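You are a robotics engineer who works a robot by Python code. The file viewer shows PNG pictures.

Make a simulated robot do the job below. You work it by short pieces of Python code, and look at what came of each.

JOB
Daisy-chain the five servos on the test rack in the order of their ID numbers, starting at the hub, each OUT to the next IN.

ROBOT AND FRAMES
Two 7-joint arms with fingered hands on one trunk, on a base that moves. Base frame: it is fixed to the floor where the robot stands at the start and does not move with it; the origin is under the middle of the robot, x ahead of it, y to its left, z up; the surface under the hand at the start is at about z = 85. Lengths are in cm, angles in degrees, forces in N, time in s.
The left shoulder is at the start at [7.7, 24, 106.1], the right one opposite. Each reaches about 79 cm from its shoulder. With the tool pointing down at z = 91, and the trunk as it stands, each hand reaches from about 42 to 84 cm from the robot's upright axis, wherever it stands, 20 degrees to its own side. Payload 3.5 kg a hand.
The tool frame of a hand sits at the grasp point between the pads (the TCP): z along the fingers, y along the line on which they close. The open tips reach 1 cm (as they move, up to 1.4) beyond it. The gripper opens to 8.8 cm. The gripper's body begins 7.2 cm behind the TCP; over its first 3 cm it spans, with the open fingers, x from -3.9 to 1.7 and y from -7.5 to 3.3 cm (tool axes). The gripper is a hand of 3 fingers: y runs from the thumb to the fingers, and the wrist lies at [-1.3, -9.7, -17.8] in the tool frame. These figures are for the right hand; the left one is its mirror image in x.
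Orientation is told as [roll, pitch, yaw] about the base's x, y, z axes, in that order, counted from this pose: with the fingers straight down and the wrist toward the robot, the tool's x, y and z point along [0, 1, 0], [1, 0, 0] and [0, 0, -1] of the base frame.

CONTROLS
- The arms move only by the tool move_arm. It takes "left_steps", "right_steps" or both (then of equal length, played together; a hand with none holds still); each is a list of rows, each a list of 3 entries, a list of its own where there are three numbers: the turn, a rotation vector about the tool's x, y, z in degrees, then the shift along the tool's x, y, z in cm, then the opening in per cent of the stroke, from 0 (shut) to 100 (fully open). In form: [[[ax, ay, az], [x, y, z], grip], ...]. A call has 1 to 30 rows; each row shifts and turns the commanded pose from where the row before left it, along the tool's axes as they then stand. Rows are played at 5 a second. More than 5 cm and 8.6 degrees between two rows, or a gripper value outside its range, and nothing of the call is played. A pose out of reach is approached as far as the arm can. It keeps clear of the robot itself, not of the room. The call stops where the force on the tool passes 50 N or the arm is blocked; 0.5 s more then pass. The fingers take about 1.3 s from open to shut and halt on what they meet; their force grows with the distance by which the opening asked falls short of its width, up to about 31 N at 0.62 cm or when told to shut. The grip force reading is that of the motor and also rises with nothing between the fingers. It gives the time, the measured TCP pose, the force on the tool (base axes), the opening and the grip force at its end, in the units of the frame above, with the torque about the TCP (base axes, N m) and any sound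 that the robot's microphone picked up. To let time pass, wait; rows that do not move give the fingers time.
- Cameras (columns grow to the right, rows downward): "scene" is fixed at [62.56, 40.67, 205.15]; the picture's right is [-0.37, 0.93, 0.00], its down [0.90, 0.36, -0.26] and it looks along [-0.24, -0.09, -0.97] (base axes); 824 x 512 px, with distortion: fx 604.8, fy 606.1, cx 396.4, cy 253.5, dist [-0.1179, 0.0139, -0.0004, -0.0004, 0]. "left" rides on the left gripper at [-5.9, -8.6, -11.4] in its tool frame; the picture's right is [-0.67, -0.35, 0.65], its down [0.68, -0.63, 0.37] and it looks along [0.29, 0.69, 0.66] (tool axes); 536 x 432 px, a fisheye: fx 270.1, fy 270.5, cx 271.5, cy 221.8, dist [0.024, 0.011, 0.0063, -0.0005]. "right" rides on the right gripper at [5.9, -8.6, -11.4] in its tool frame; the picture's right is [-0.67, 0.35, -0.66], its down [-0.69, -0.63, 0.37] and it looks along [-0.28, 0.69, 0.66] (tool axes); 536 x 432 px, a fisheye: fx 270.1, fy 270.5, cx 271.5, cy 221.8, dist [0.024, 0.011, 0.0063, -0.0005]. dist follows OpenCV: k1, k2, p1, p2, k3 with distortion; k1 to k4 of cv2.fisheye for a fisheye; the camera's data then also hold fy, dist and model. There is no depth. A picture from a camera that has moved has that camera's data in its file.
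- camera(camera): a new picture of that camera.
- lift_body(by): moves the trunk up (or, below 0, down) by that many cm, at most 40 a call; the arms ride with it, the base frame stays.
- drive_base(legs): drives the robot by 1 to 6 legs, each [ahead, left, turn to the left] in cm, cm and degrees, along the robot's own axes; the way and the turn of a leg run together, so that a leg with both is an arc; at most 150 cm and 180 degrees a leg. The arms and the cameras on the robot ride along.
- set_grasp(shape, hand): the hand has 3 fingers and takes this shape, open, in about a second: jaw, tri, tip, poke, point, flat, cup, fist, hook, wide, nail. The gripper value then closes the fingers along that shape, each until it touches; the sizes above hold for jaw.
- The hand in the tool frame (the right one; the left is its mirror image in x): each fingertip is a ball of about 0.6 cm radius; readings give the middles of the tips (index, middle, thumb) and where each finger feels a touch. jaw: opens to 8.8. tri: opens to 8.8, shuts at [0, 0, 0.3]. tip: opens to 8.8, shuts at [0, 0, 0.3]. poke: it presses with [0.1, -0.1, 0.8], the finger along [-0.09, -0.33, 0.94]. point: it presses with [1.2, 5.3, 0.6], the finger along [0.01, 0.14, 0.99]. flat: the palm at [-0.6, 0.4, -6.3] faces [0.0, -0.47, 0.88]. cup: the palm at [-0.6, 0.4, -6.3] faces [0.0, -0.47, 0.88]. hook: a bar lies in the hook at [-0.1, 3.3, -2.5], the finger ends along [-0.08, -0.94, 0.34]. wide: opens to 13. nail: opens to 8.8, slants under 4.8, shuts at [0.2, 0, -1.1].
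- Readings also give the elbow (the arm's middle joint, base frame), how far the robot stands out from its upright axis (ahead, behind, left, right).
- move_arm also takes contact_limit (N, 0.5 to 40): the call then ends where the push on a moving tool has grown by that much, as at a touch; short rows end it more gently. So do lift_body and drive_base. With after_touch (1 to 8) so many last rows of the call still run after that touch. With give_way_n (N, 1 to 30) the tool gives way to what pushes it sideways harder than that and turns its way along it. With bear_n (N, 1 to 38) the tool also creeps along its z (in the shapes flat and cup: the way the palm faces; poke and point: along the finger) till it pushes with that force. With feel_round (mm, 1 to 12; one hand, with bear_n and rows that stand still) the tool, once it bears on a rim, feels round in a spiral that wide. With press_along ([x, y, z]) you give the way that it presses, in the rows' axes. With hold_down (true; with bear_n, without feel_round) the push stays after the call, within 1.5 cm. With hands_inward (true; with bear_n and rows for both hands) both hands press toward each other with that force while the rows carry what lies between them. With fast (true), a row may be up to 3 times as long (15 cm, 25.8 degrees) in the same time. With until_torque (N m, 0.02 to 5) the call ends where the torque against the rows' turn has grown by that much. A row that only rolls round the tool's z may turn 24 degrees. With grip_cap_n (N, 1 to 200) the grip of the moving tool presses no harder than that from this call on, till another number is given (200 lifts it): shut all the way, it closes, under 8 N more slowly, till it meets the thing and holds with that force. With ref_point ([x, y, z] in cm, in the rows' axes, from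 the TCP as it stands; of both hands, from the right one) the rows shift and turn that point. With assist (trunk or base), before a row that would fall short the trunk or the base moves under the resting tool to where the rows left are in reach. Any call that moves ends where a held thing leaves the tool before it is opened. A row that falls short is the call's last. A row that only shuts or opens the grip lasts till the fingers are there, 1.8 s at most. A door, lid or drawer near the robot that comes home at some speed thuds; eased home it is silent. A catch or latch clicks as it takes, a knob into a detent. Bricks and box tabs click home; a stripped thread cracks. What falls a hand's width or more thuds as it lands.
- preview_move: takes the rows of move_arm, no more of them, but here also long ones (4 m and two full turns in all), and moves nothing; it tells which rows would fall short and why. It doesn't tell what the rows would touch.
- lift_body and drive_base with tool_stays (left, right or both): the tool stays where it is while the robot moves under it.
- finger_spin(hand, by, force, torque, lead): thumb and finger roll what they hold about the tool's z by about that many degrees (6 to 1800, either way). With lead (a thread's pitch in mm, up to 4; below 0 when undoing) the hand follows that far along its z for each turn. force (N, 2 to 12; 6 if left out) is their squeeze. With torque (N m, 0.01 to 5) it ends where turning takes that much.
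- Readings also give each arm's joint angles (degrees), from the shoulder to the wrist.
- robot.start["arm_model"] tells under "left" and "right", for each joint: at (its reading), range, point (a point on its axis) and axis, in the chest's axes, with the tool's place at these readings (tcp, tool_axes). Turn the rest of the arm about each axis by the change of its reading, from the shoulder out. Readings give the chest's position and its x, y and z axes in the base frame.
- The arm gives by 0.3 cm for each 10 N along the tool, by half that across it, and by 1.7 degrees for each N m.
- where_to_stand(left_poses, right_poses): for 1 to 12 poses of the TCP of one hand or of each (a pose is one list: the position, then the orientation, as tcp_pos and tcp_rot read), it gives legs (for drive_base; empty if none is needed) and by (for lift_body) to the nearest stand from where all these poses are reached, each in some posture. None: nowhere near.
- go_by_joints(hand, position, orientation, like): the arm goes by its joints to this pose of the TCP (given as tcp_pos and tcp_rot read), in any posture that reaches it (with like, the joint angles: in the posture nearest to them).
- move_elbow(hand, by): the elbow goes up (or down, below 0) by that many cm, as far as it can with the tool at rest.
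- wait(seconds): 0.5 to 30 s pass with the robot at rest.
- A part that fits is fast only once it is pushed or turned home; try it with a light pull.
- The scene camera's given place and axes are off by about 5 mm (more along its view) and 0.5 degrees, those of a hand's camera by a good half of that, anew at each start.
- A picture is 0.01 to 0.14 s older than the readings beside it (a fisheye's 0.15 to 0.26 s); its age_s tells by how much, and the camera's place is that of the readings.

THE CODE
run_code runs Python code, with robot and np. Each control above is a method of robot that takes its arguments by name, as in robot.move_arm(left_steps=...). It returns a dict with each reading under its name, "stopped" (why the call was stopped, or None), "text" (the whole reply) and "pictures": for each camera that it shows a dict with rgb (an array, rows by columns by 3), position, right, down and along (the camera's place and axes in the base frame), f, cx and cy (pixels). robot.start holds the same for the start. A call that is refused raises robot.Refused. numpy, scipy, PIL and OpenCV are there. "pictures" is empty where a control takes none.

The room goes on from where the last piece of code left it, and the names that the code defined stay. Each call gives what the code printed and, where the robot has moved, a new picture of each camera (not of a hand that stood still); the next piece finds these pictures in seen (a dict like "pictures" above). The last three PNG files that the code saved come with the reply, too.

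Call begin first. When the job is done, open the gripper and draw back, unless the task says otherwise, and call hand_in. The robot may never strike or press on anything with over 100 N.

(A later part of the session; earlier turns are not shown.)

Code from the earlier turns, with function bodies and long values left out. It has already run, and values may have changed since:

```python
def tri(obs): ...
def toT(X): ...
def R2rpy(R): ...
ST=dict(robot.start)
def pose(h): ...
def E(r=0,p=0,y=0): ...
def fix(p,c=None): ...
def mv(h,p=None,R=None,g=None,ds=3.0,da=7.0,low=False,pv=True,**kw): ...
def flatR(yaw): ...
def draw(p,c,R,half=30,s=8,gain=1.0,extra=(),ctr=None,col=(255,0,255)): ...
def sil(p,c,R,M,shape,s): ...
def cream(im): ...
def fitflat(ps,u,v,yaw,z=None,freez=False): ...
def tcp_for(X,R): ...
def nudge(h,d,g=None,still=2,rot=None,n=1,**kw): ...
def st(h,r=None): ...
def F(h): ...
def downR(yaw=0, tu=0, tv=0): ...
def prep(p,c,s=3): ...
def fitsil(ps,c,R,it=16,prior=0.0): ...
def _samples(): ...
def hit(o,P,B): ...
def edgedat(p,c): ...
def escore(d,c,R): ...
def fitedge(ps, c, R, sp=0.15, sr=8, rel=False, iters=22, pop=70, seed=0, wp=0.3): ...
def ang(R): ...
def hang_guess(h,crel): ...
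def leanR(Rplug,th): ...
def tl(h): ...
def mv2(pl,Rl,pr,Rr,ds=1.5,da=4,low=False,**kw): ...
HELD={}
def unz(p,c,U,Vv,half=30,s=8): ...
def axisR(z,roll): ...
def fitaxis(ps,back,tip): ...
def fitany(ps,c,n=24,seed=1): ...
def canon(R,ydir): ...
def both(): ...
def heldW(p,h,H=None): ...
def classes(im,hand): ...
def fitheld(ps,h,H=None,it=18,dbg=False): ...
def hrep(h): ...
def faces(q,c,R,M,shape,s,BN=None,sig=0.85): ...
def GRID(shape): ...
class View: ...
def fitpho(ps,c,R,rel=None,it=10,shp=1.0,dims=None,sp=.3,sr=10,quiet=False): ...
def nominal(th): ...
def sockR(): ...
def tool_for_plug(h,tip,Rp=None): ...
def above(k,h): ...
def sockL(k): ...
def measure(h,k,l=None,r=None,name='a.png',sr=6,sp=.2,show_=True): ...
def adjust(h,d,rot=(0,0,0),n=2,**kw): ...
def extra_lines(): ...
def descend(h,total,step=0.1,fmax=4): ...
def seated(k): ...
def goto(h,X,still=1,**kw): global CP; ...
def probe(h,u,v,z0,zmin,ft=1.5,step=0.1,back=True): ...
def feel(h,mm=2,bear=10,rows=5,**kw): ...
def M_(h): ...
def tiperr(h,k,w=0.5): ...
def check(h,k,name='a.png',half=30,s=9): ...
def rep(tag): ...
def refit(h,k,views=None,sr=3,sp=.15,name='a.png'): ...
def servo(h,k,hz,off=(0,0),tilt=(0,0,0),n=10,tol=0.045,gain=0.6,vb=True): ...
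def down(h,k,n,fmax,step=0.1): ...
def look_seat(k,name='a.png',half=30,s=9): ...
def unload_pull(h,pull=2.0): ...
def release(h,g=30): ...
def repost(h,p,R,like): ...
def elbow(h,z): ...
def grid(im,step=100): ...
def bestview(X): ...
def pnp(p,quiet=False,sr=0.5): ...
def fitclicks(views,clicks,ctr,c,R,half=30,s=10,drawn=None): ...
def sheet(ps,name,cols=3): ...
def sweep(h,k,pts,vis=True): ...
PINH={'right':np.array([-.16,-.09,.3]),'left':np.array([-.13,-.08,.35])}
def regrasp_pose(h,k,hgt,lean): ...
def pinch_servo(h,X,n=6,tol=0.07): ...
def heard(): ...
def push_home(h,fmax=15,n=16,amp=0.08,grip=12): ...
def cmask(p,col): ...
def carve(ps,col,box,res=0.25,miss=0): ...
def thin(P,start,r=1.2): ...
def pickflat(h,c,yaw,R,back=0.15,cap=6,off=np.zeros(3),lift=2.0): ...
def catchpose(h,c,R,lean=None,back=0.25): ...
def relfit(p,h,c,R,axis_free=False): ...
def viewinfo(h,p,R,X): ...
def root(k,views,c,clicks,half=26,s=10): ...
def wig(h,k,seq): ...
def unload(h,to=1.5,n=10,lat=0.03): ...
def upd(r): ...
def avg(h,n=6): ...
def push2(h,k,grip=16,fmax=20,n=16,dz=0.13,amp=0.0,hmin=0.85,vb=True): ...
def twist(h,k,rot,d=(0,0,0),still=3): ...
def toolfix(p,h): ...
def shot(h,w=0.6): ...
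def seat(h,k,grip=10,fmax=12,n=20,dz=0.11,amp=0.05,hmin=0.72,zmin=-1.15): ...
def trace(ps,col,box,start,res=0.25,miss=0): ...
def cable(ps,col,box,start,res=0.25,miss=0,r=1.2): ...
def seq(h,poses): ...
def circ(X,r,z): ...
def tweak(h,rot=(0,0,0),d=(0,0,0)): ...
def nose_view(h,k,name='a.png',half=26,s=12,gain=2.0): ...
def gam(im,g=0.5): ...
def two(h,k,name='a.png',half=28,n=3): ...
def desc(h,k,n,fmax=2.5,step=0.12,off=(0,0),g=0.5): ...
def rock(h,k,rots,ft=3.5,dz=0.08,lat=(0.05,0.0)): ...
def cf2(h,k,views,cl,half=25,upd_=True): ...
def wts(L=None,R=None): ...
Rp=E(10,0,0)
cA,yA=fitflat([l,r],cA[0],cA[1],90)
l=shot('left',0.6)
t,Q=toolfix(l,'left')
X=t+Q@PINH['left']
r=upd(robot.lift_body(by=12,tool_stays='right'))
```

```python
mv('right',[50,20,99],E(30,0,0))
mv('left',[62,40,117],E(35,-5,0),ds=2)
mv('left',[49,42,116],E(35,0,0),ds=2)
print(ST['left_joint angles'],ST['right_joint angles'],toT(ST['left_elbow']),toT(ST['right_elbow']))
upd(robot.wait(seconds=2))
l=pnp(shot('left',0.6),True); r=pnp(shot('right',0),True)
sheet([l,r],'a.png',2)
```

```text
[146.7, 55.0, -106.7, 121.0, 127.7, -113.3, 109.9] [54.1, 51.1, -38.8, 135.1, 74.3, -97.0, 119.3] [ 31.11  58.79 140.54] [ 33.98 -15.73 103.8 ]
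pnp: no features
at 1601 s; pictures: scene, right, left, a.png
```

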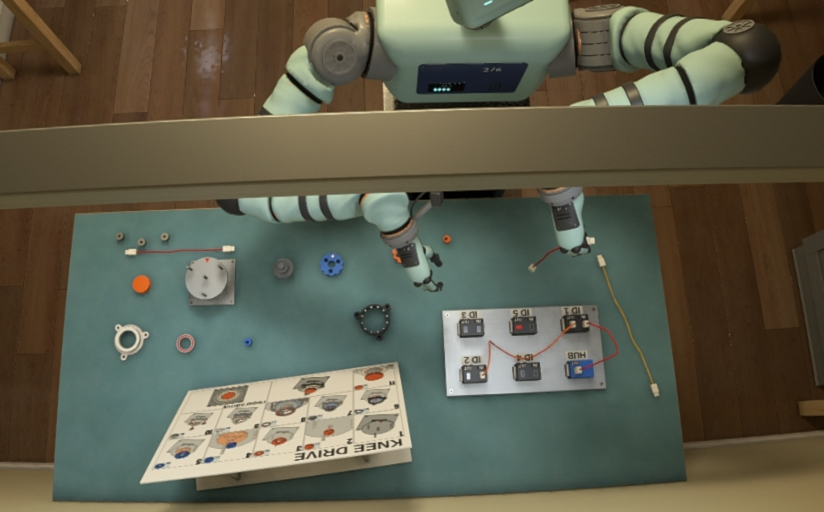

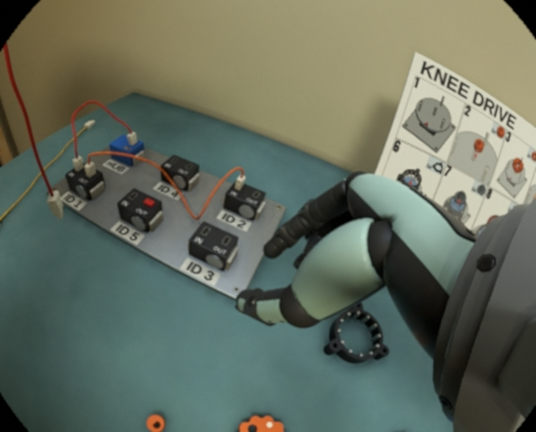

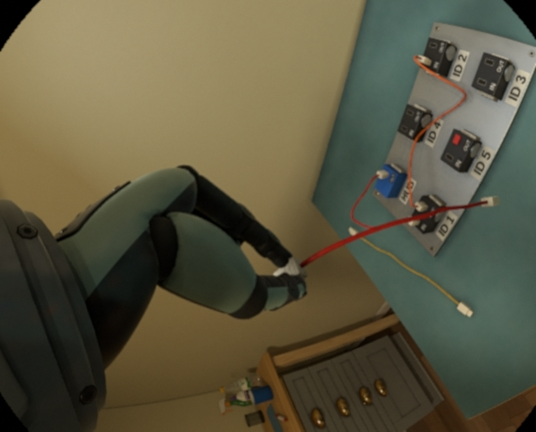

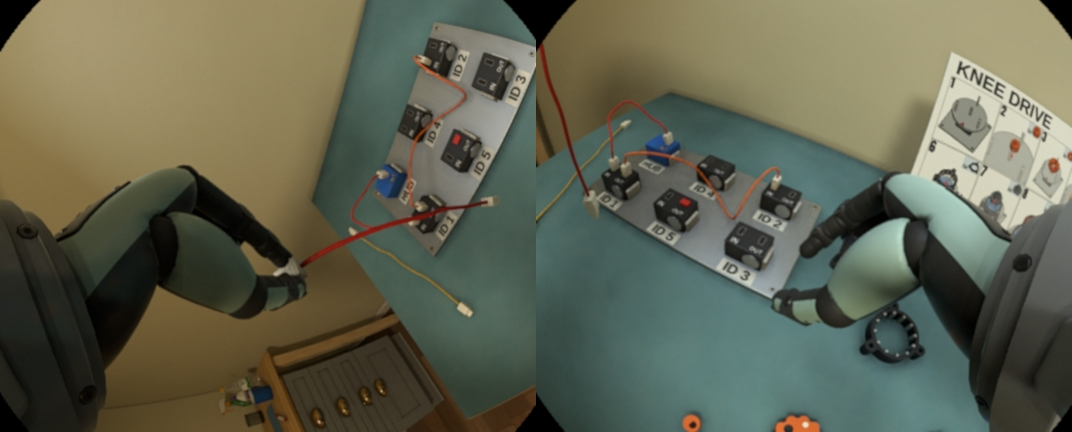

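```python
X,e=tri([(fix(l),489,202),(fix(r),55,205)]); print(X,e)
t,Q=pose('left'); dz=92.5-X[2]
mv('left',t+[0,0,dz],ds=1.0); X=X+[0,0,dz]
mv('right',X+[0,-4.5,1.0],E(30,0,0),ds=2)
upd(robot.wait(seconds=2))
l=pnp(shot('left',0.6),True); r=pnp(shot('right',0),True)
sheet([draw(p,X,None,half=36,s=8,gain=1.3) for p in (l,r)],'a.png',2)
```

```text
[48.52 38.45 95.64] [array([0.1, 0.1]), array([ 0.2, -0.1])]
at 1608 s; pictures: scene, right, left, a.png
```

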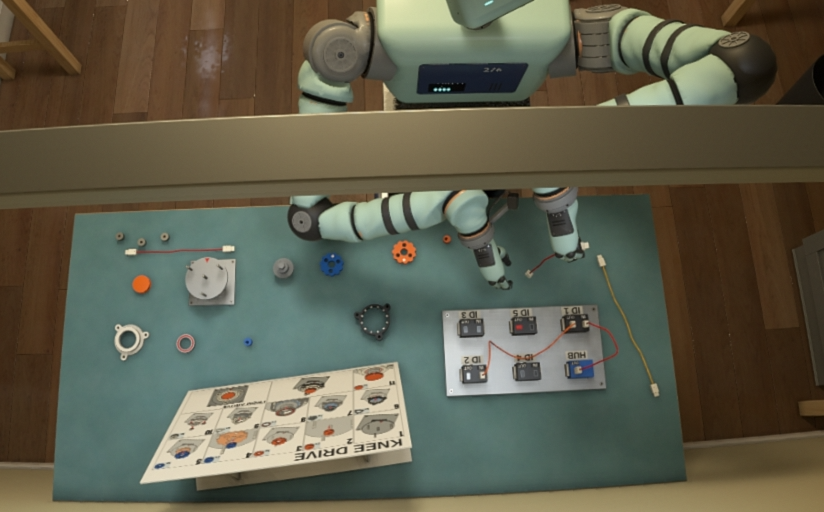

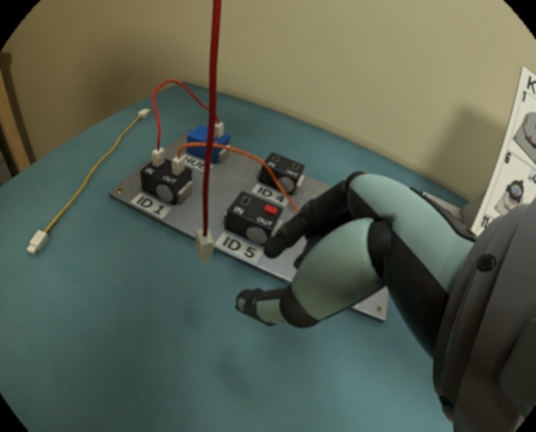

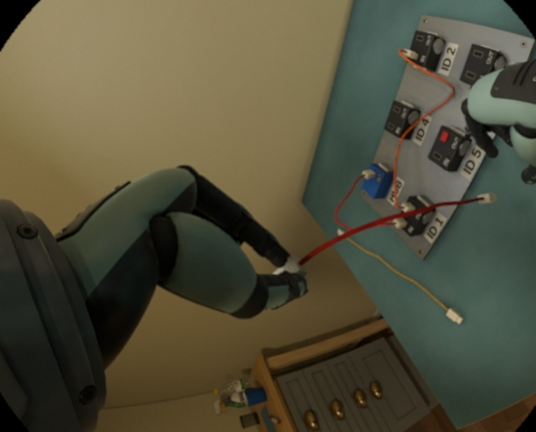

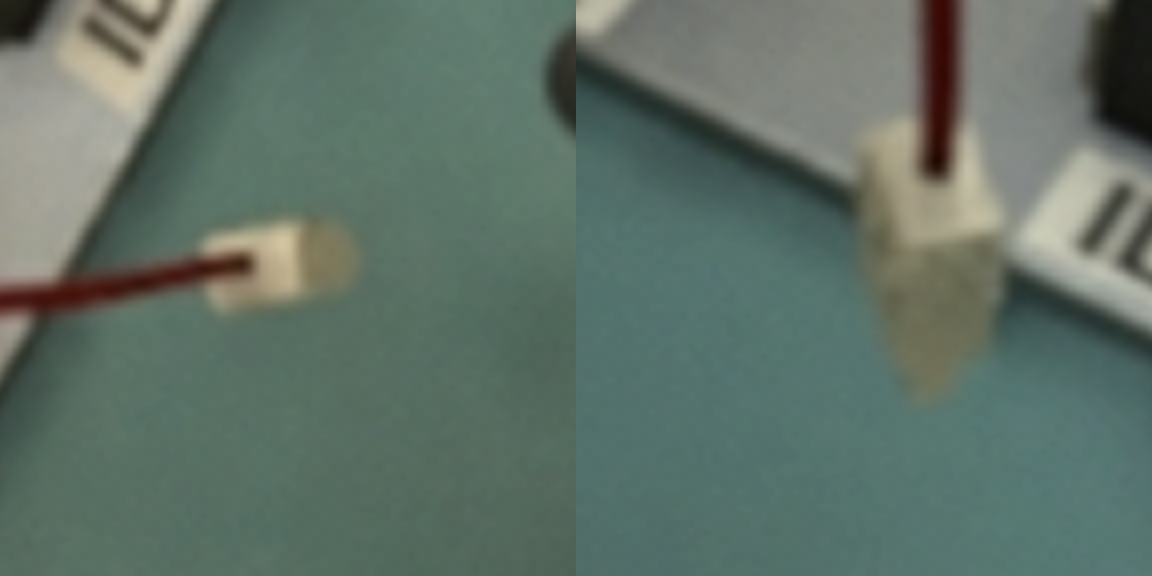

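```python
cB,RB=fitclicks([l,r],[{'E':(245,265),'A':(218,312),'D':(203,240),'C':(300,222),'B':(298,295)},{'E':(936,175),'A':(862,150),'B':(908,245),'C':(1003,228),'nb':(918,412)}],X,X,downR(45),half=36,s=8)
print(cB,ang(RB))
c2,R2=fitpho([l,r],cB,RB,shp=0.15,sp=.15,sr=6,it=12,quiet=True); print(c2,ang(R2))
sheet([draw(p,c,R,half=36,s=6,gain=1.3,ctr=X) for c,R in((cB,RB),(c2,R2)) for p in (l,r)],'a.png',4)
p_,Q_=catchpose('right',c2,R2); print(p_,R2rpy(Q_))
```

```text
click res [ 0.9  0.1 -0.8 -0.7 -0.3  0.4 -0.8  0.2  0.9 -0.8 -0.5 -0.1  0.1 -3.5 -0.2  0.6  0.2  0.1  0.1  0.4]
[48.69 38.03 93.28] [-1.06 -0.12 46.37]
[48.72 38.05 93.24] [ 0.97 -0.74 46.55]
[48.82 38.06 93.83] [30.97 -0.74 46.55]
at 1608 s; pictures: a.png
```

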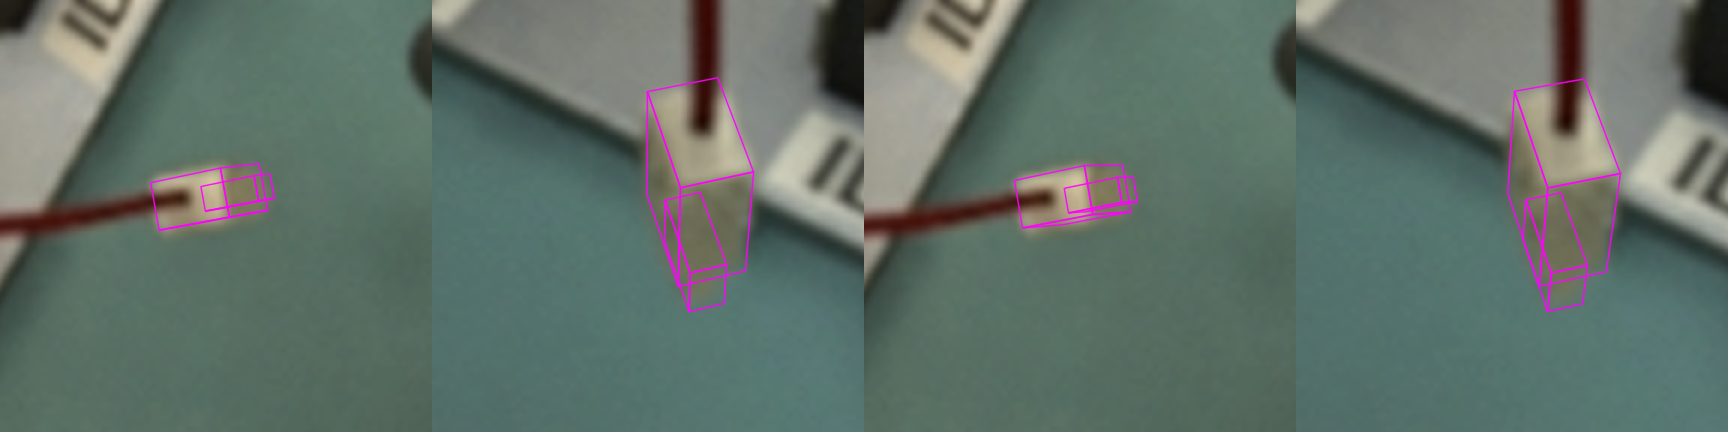

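```python
thin_=R2[:,0]  # +v-ish
print(thin_)
pre=p_-2.5*thin_
mv('right',pre+[0,-1.5,0],Q_,ds=1.5,da=6)
mv('right',pre,Q_,ds=1)
upd(robot.wait(seconds=1.5))
l2=pnp(shot('left',0.6),True); r2=pnp(shot('right',0),True)
c3,R3=fitpho([r,l2,r2],c2,R2,shp=0.3,sp=.4,sr=6,it=14,quiet=False); print(c3,ang(R3))
sheet([draw(p,c3,R3,half=36,s=8,gain=1.3) for p in (r,l2,r2)],'a.png',3)
```

```text
[-0.73  0.69  0.02]
pnp left ['Ti3'] [ 0.04 -0.01  0.02 -0.02 -0.04  0.01] rms 0.02
shifts [-0.1  0.6 -0.4 -0.5  0.1 -0.4] 
[49.12 38.24 92.79] [ 0.5  -2.1  47.07]
at 1613 s; pictures: scene, right, left, a.png
```

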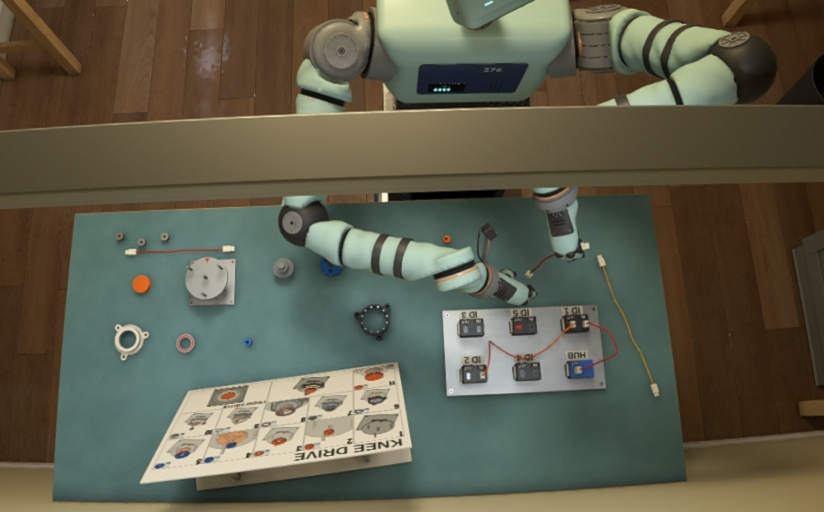

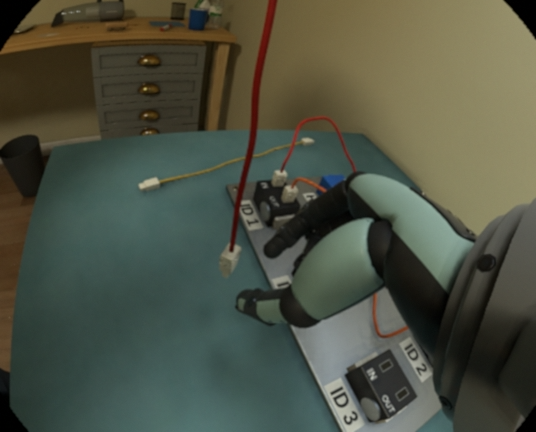

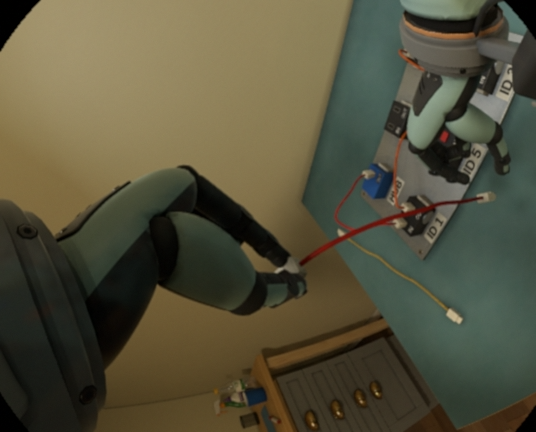

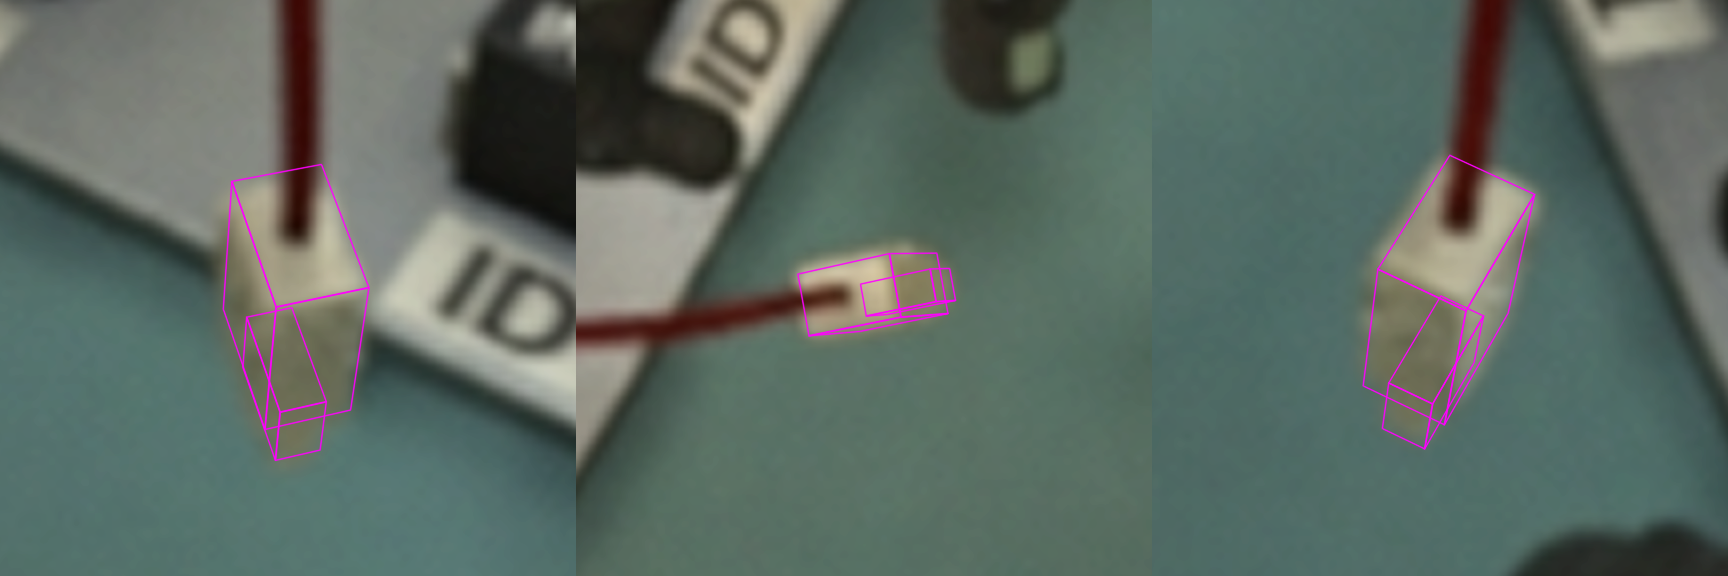

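```python
def goto_fine(h,p,Q,n=4,tol=0.06):
    for i in range(n):
        q=pnp(shot(h,0.5),True); t,_=toolfix(q,h); d=np.array(p)-t; print('err',-d)
        if abs(d).max()<tol: break
        nudge(h,np.where(abs(d)>0.35,d*.85,d*.7),still=1)
    return q
p_,Q_=catchpose('right',c3,R3)
mv('right',p_,Q_,ds=0.6)
r3=goto_fine('right',p_,Q_); l3=pnp(shot('left',0),True)
t,Q=toolfix(r3,'right'); P=t+Q@PINH['right']; line=np.array([P-Q[:,1]*1.4,P+Q[:,1]*1.4])
sheet([draw(p,c3,R3,half=40,s=7,gain=1.3,extra=[line]) for p in (l3,r3)],'a.png',3)
```

```text
err [ 0.11 -0.12 -0.13]
err [0.   0.01 0.07]
err [-0.01  0.01  0.08]
err [ 0.05 -0.06 -0.08]
pnp: no features
at 1619 s; pictures: scene, right, a.png
```

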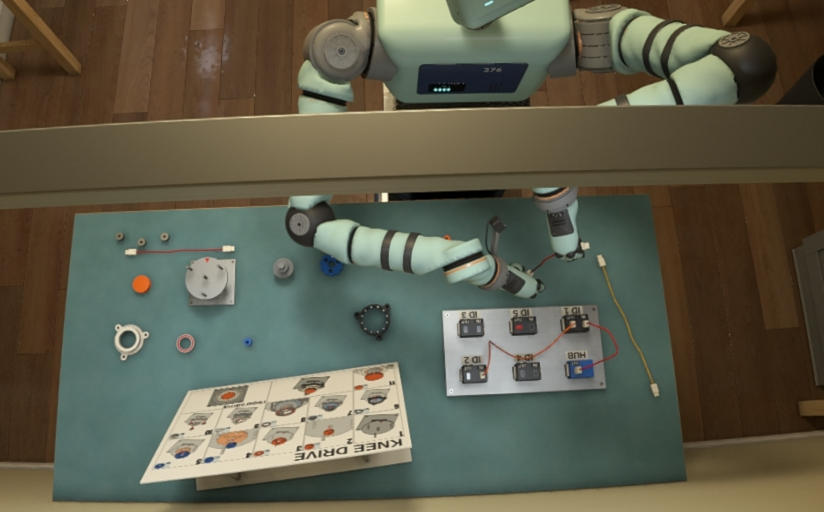

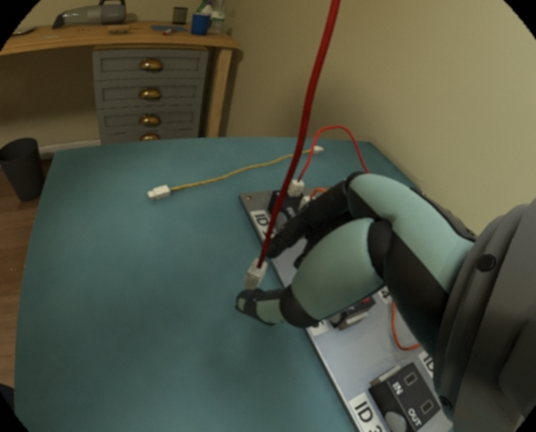

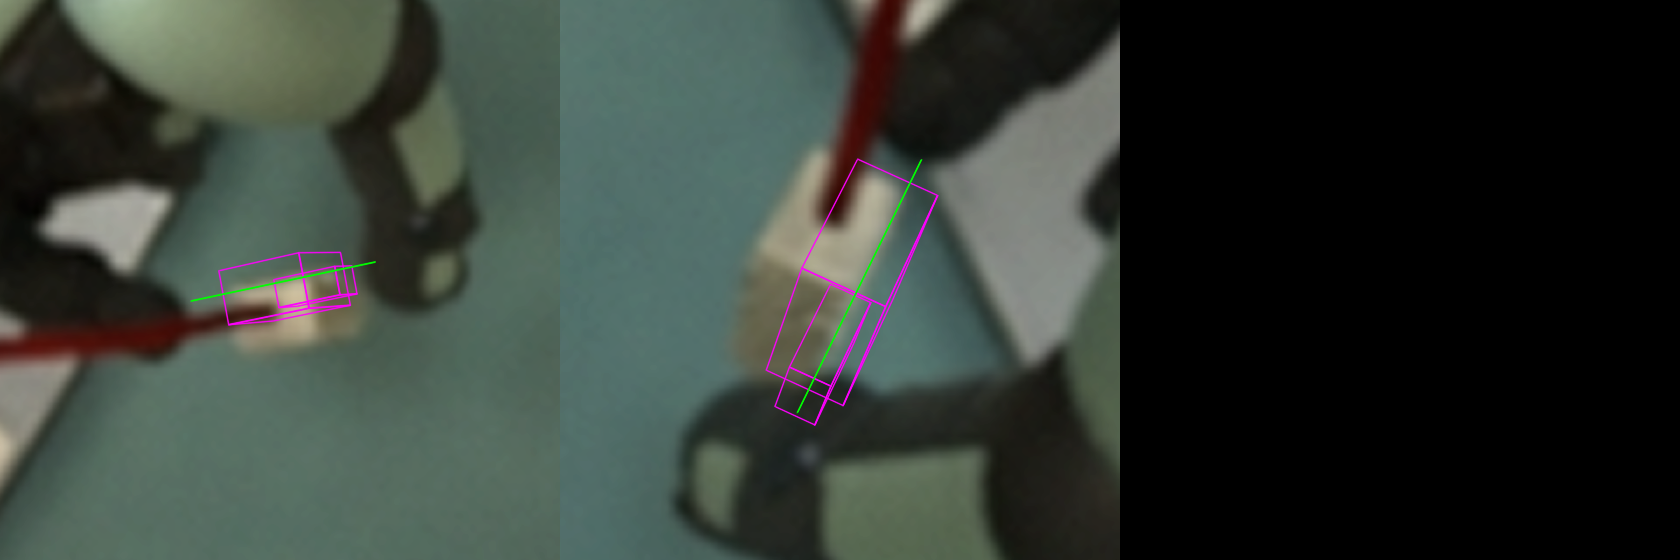

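```python
print(toolfix(l2,'left')[0],toolfix(l3,'left')[0])
ims=[]
for i in range(3):
    r3=pnp(shot('right',0.7),True); l3=shot('left',0); ims.append(draw(r3,c3,R3,half=40,s=6,gain=1.3))
c4,R4=fitpho([l3,r3],c3+0.33*R3[:,0],R3,shp=0.5,sp=.15,sr=4,it=12,quiet=False); print(c4-c3,R3.T@(c4-c3),ang(R4))
sheet(ims+[draw(p,c4,R4,half=40,s=6,gain=1.3) for p in (l3,r3)],'a.png',3)
```

```text
[ 48.94  41.96 113.13] [ 48.89  41.97 113.11]
shifts [0.3 0.4 0.4 0.1] 
[-0.18  0.09  0.09] [ 0.19 -0.06 -0.09] [ 0.55 -1.3  46.81]
at 1623 s; pictures: scene, a.png
```

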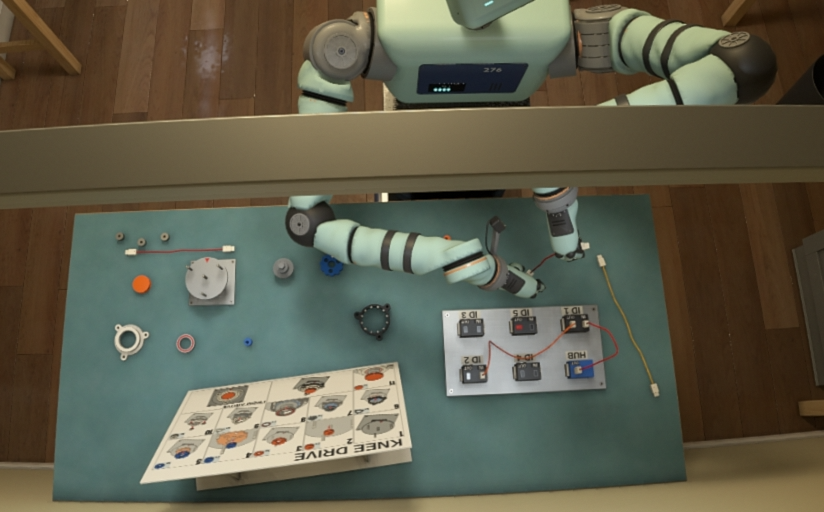

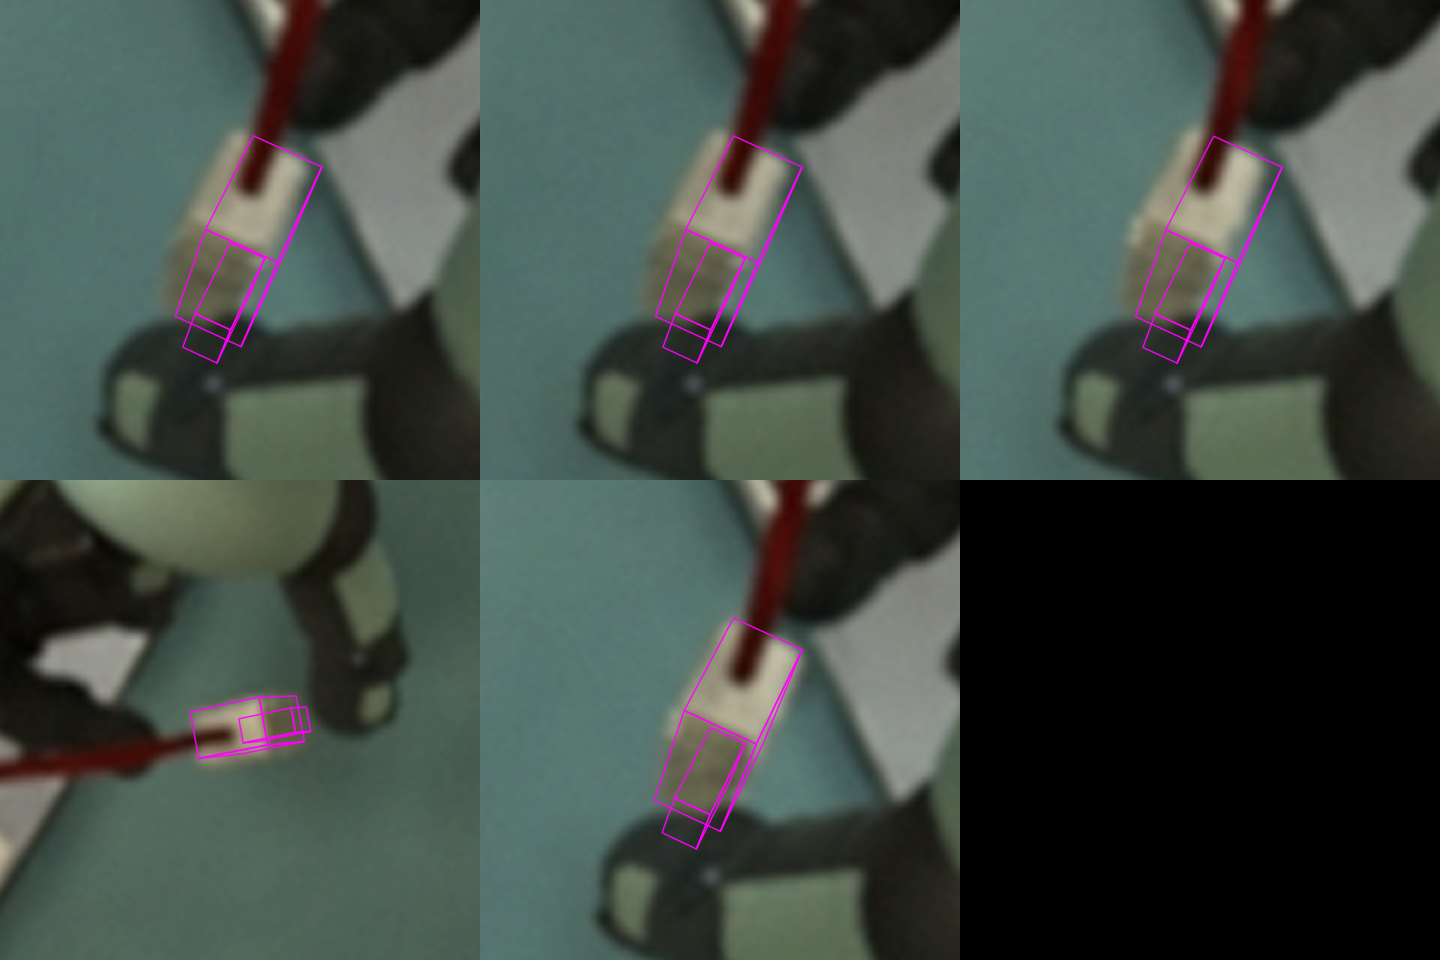

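```python
p_,Q_=catchpose('right',c4,R4)
goto_fine('right',p_,Q_,n=3,tol=0.07)
def plug_in_tool(h,c,R,n=3,o=None):
    out=[]
    for i in range(n):
        q=pnp(shot(h,0.6),True); vs=[q] if o is None else [shot(o,0),q]
        a,B=fitpho(vs,c,R,shp=0.5,sp=.15,sr=4,it=8,quiet=True); t,Q=toolfix(q,h); out.append(B.T@(t+Q@PINH[h]-a)); print('pinch in plug',out[-1],ang(B))
    return np.mean(out,0),a,B,vs
m,a,B,vs=plug_in_tool('right',c4,R4,o='left')
if abs(m[0])<0.1:
    nudge('right',[0,0,0],g=0,still=6,grip_cap_n=7); st('right')
r3=pnp(shot('right',0.6),True); l3=shot('left',0)
sheet([draw(p,a,B,half=40,s=7,gain=1.3) for p in (l3,r3)],'a.png',2)
```

```text
err [ 0.24 -0.13 -0.12]
err [-0.01 -0.08 -0.03]
err [ 0.   -0.05  0.02]
pinch in plug [-0.08  0.06 -0.2 ] [-0.59 -1.08 45.36]
pinch in plug [-0.13  0.08 -0.28] [ 0.95 -1.14 46.43]
pinch in plug [-0.21  0.18 -0.29] [-0.2  -0.81 48.35]
at 1628 s; pictures: scene, a.png
```

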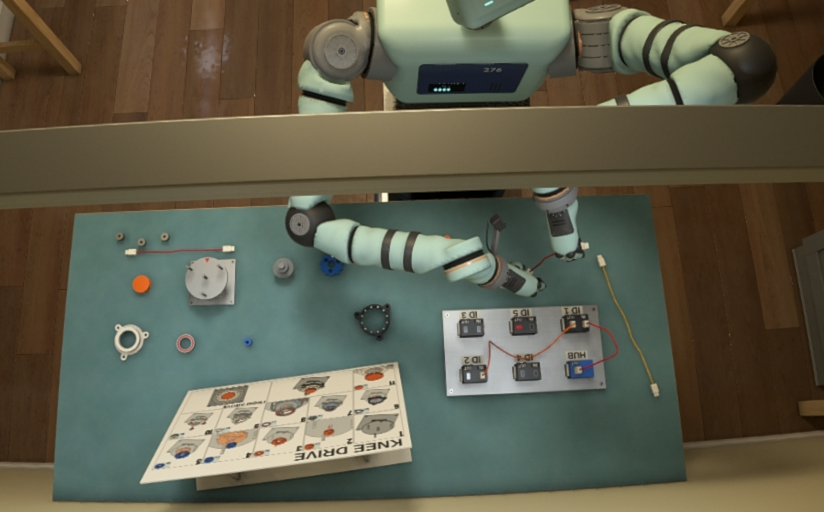

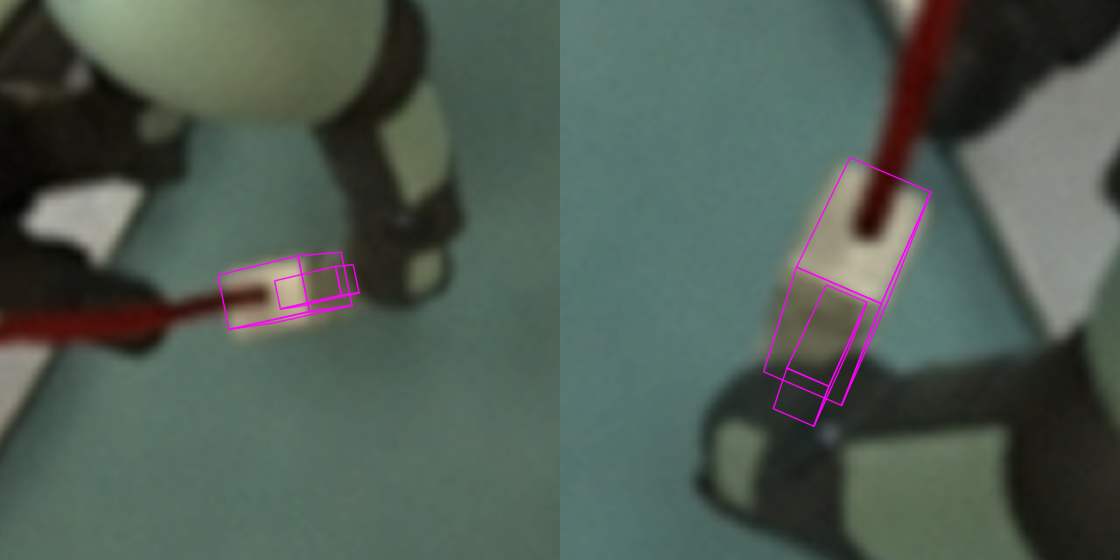

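```python
def catch(h,a,B,o=None,tol=0.09,back=0.25,tries=5,cap=7):
    for i in range(tries):
        m,a,B,vs=plug_in_tool(h,a,B,n=2,o=o)
        d=np.array([0,0,-back])-m
        if abs(d[0])<tol and abs(d[1])<0.3 and abs(d[2])<0.15:
            nudge(h,[0,0,0],g=0,still=6,grip_cap_n=cap); st(h); return True,a,B
        nudge(h,B@d,still=3)
    return False,a,B
ok,a,B=catch('right',a,B,'left')
r3=pnp(shot('right',0.6),True); l3=shot('left',0)
sheet([draw(p,a,B,half=40,s=7,gain=1.3) for p in (l3,r3)],'a.png',2)
```

```text
pinch in plug [-0.13  0.24 -0.25] [ 1.52 -0.1  46.05]
pinch in plug [-0.12  0.24 -0.24] [ 0.82 -0.22 47.11]
pinch in plug [ 0.02  0.11 -0.15] [ 0.51  1.03 47.02]
pinch in plug [ 0.02  0.09 -0.18] [ 0.26  0.8  46.9 ]
[48.75 38.27 93.38] [30.6 -2.1 46.7] F [0.03 0.1  0.04] open 0.85 g 7.0 tips [ 0.1   1.02  0.35  0.03 -1.04  0.22] ['left_touch: [[-0.15, 0.61, 0.25], -, [-0.1, -0.62, 0.34]]', 'right_touch: [[0.09, 0.72, 0.32], -, [-0.01, -0.47, 0.31]]']
at 1635 s; pictures: scene, right, a.png
```

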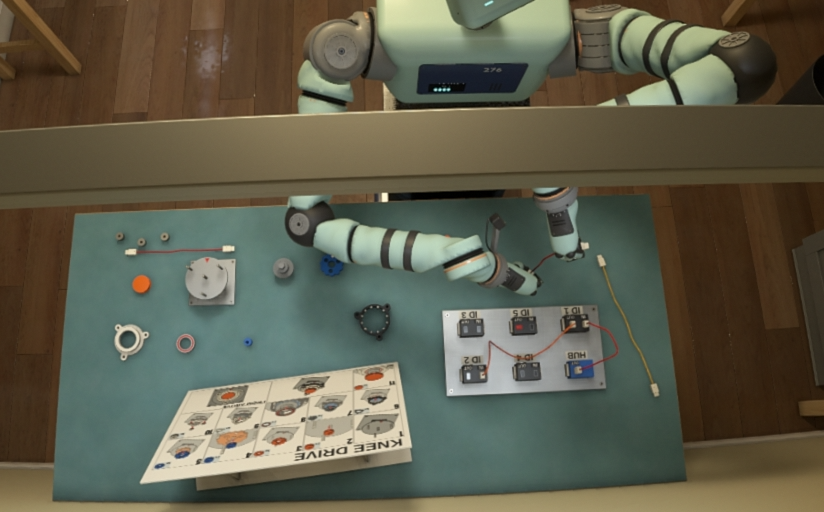

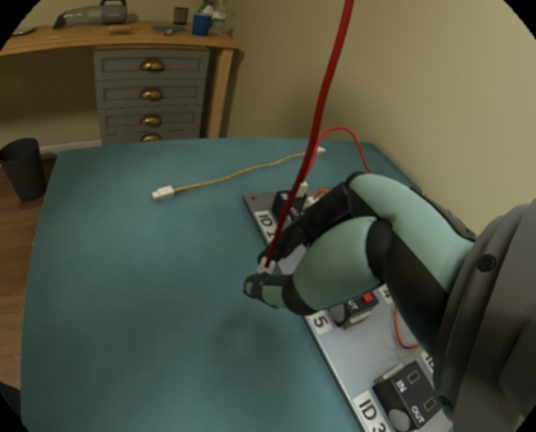

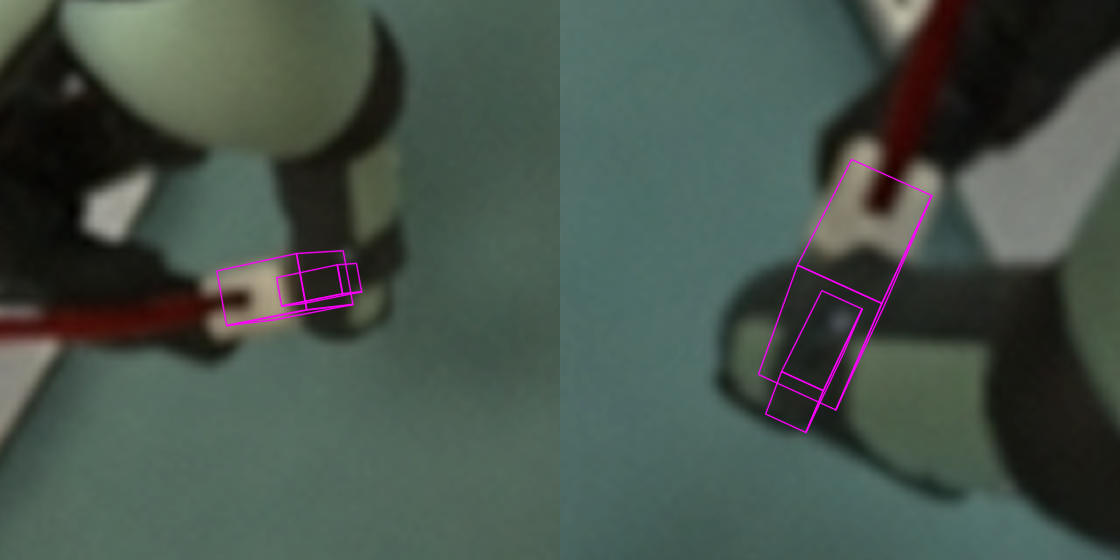

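```python
q=pnp(shot('right',0.5),True); t,Q=toolfix(q,'right'); HELD['right']=(Q.T@(a+B@[0,0.2,0]-t),Q.T@B); hrep('right')
mv2([49,46,109],E(18,0,0),[49,37,94],E(30,0,30))
mv2([49,50,104],E(0,0,0),[49,36,95],E(30,0,10))
mv2([49,50,96],E(-35,0,0),[49,35,101],E(15,0,0))
print(ST['left_joint angles'],ST['right_joint angles'],toT(ST['left_elbow']),toT(ST['right_elbow'])); st('left'); st('right')
```

```text
right c [-0.24  0.02  0.47] nose [-0.51 -0.05  0.86] wide [-0.02  1.    0.05] tip [-1.04 -0.06  1.82] tool rpy for plug down [30.44 -2.92 -0.21]
[91.4, 101.6, -104.0, 134.1, 55.7, -19.8, 97.2] [84.7, 25.2, -59.2, 115.6, 87.5, -121.7, 143.1] [ 20.35  78.64 123.25] [ 43.29   1.12 111.04]
[48.87 50.09 96.24] [-35.1  -0.1   0.4] F [-0.46 -0.56 -0.5 ] open 0.66 g 5.9 tips [-0.12  0.96  0.45 -0.18 -1.1   0.29] ['left_touch: [[-0.09, 0.59, 0.3], -, [-0.12, -0.58, 0.38]]', 'right_touch: [[0.11, 0.76, 0.3], -, [0.18, -0.42, 0.21]]']
[ 48.96  34.84 101.09] [15.3  0.3  0.3] F [ 0.41 -0.07  0.1 ] open 0.81 g 7.3 tips [ 0.1   1.02  0.35  0.12 -1.02  0.36] ['left_touch: [[-0.09, 0.59, 0.3], -, [-0.12, -0.58, 0.38]]', 'right_touch: [[0.11, 0.76, 0.3], -, [0.18, -0.42, 0.21]]']
at 1641 s; pictures: scene, right, left
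```

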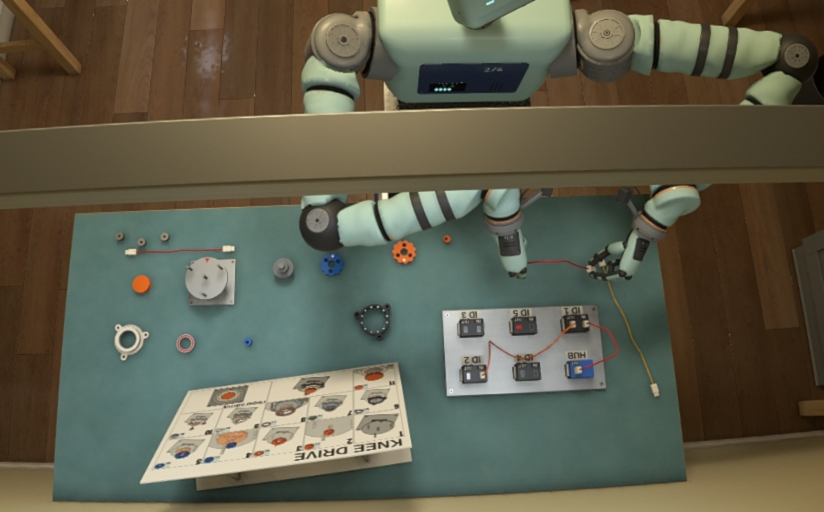

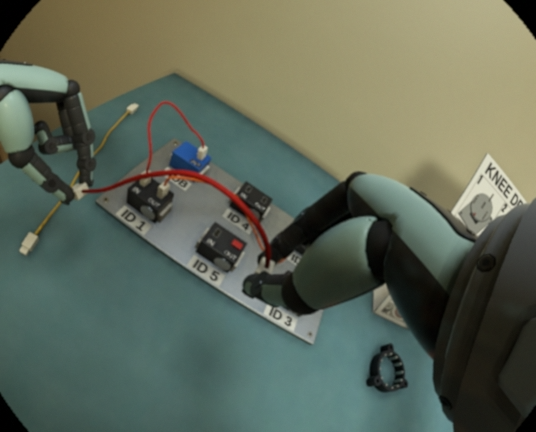

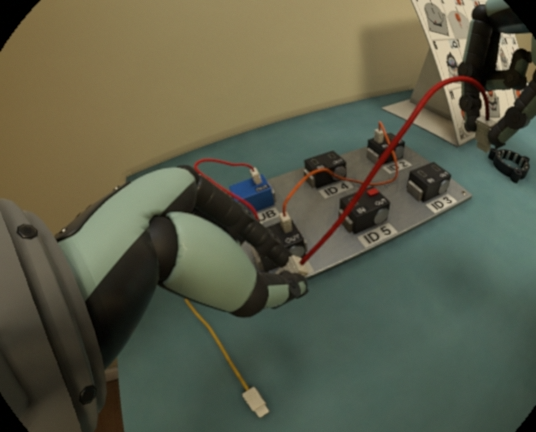

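```python
for R_ in (E(-40,0,0),E(-25,0,0),E(-30,-20,0),E(-40,-30,0),E(-10,-15,0)):
    print(R2rpy(R_),seq('right',[([49,33,110],R_)]))
am=robot.start['arm_model']['right']; print([ (j['range']) for j in (am if isinstance(am,list) else am.get('joints',[]))] or am)
```

```text
[-40.   0.   0.] (True, 'every row is in reach')
[-25.   0.   0.] (True, 'every row is in reach')
[-30. -20.  -0.] (True, 'every row is in reach')
[-40. -30.  -0.] (False, "right hand would fall short: row 5 (row 5: the arm would meet the robot's body; short by 1.8 cm and 12.0 degrees; the last pose is in reach with the trunk moved by 10.0 cm; with assist the robot looks for a place from which the rows are in reach)")
[-10. -15.   0.] (True, 'every row is in reach')
{'at': [153.64, 50.14, -81.55, 103.12, -110.35, 111.75, -130.3], 'range': [[-66.0, 170.0], [-23.0, 147.0], [-147.0, 147.0], [2.0, 144.0], [-164.0, 164.0], [-164.0, 164.0], [-172.0, 172.0]], 'point': [[3.69, -17.46, 0.04], [4.57, -23.09, 3.64], [7.91, -25.79, 11.59], [16.02, -29.33, 30.94], [17.31, -20.42, 34.25], [17.69, -1.04, 35.66], [21.97, -1.02, 32.22]], 'axis': [[-0.0005, -0.9558, 0.2941], [0.8972, -0.1302, -0.4219], [0.3702, -0.2987, 0.8796], [-0.9228, -0.01, 0.385], [0.0194, 0.9972, 0.0724], [-0.0248, 0.5621, -0.8267], [0.7793, 0.0026, -0.6266]], 'slides': [False, False, False, False, False, False, False], 'tcp': [31.44, 0.29, 20.8], 'tool_axes': [[-0.0014, 1.0, 0.0024], [0.9695, 0.0008, 0.2453], [0.2453, 0.0026, -0.9695]]}
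at 1641 s; pictures: scene
```

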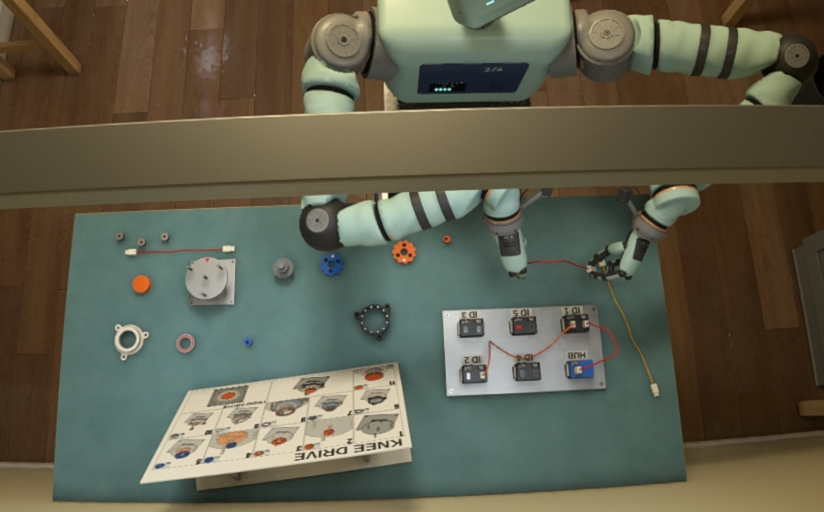

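```python
mv2([49,47,95.5],E(-35,0,0),[49,34,106],E(-10,0,0))
mv2([49,43,95],E(-35,0,0),[49,33,109],E(-35,0,0))
print(ST['left_joint angles'],ST['right_joint angles'],toT(ST['left_elbow']),toT(ST['right_elbow'])); st('left'); st('right')
nudge('left',[0,0,0],g=32,still=4)
mv('left',[49,46,96],E(-30,0,0),ds=1)
upd(robot.wait(seconds=3))
l=pnp(shot('left',0.6),True); r=pnp(shot('right',0),True)
```

```text
[84.1, 88.5, -93.2, 137.8, 41.8, -36.4, 124.5] [129.0, 13.7, -87.2, 86.9, 136.5, -139.2, 134.4] [ 26.62  76.93 120.94] [ 38.73  13.79 130.45]
[48.93 42.78 94.88] [-35.1   0.1   0.3] F [ 0.09 -0.04 -0.7 ] open 0.66 g 6.2 tips [-0.12  0.96  0.45 -0.18 -1.1   0.29] ['left_touch: [[-0.08, 0.52, 0.31], -, [-0.13, -0.67, 0.29]]', 'right_touch: [[0.05, 0.68, 0.31], -, [-0.03, -0.45, 0.22]]']
[ 48.99  32.85 109.05] [-35.1  -0.1  -0.1] F [-0.55  0.24 -0.8 ] open 0.87 g 6.8 tips [ 0.1   1.02  0.35 -0.12 -0.99  0.19] ['left_touch: [[-0.08, 0.52, 0.31], -, [-0.13, -0.67, 0.29]]', 'right_touch: [[0.05, 0.68, 0.31], -, [-0.03, -0.45, 0.22]]']
at 1654 s; pictures: scene, right, left
```

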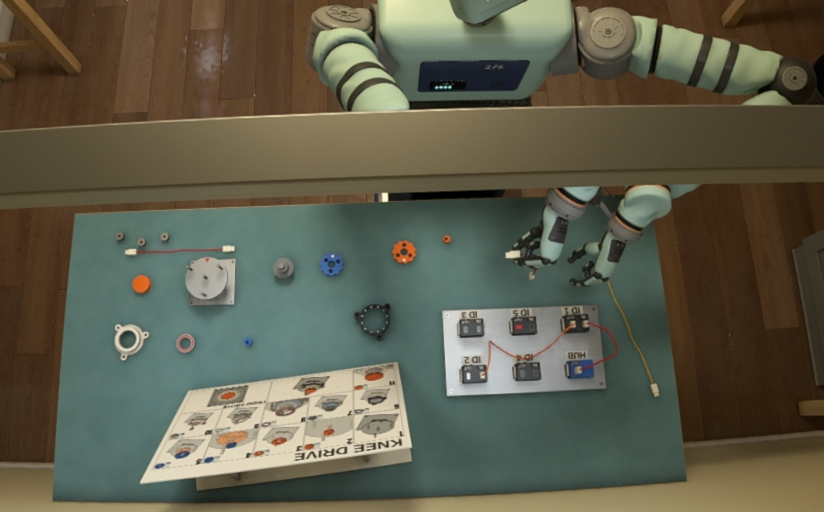

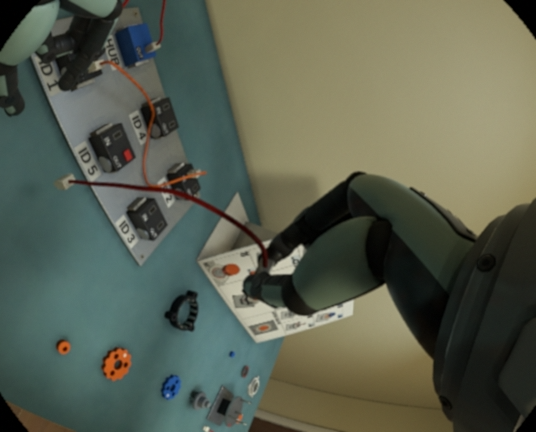

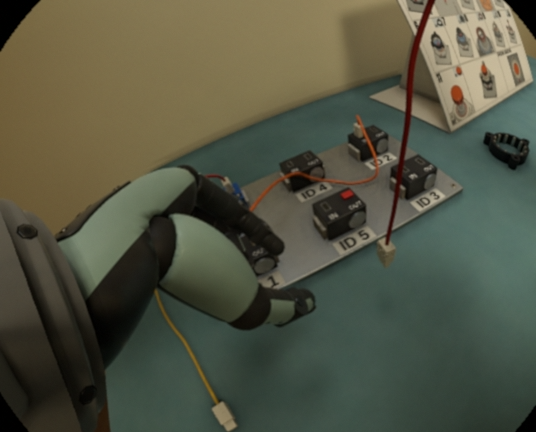

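```python
X,e=tri([(fix(l),387,252),(fix(r),66,182)]); print(X,e)
sheet([draw(p,X,None,half=25,s=12,gain=1.4) for p in (l,r)],'a.png',2)
```

```text
[49.34 38.5  91.56] [array([-1.1, -0.8]), array([-0.6,  1. ])]
at 1654 s; pictures: a.png
```

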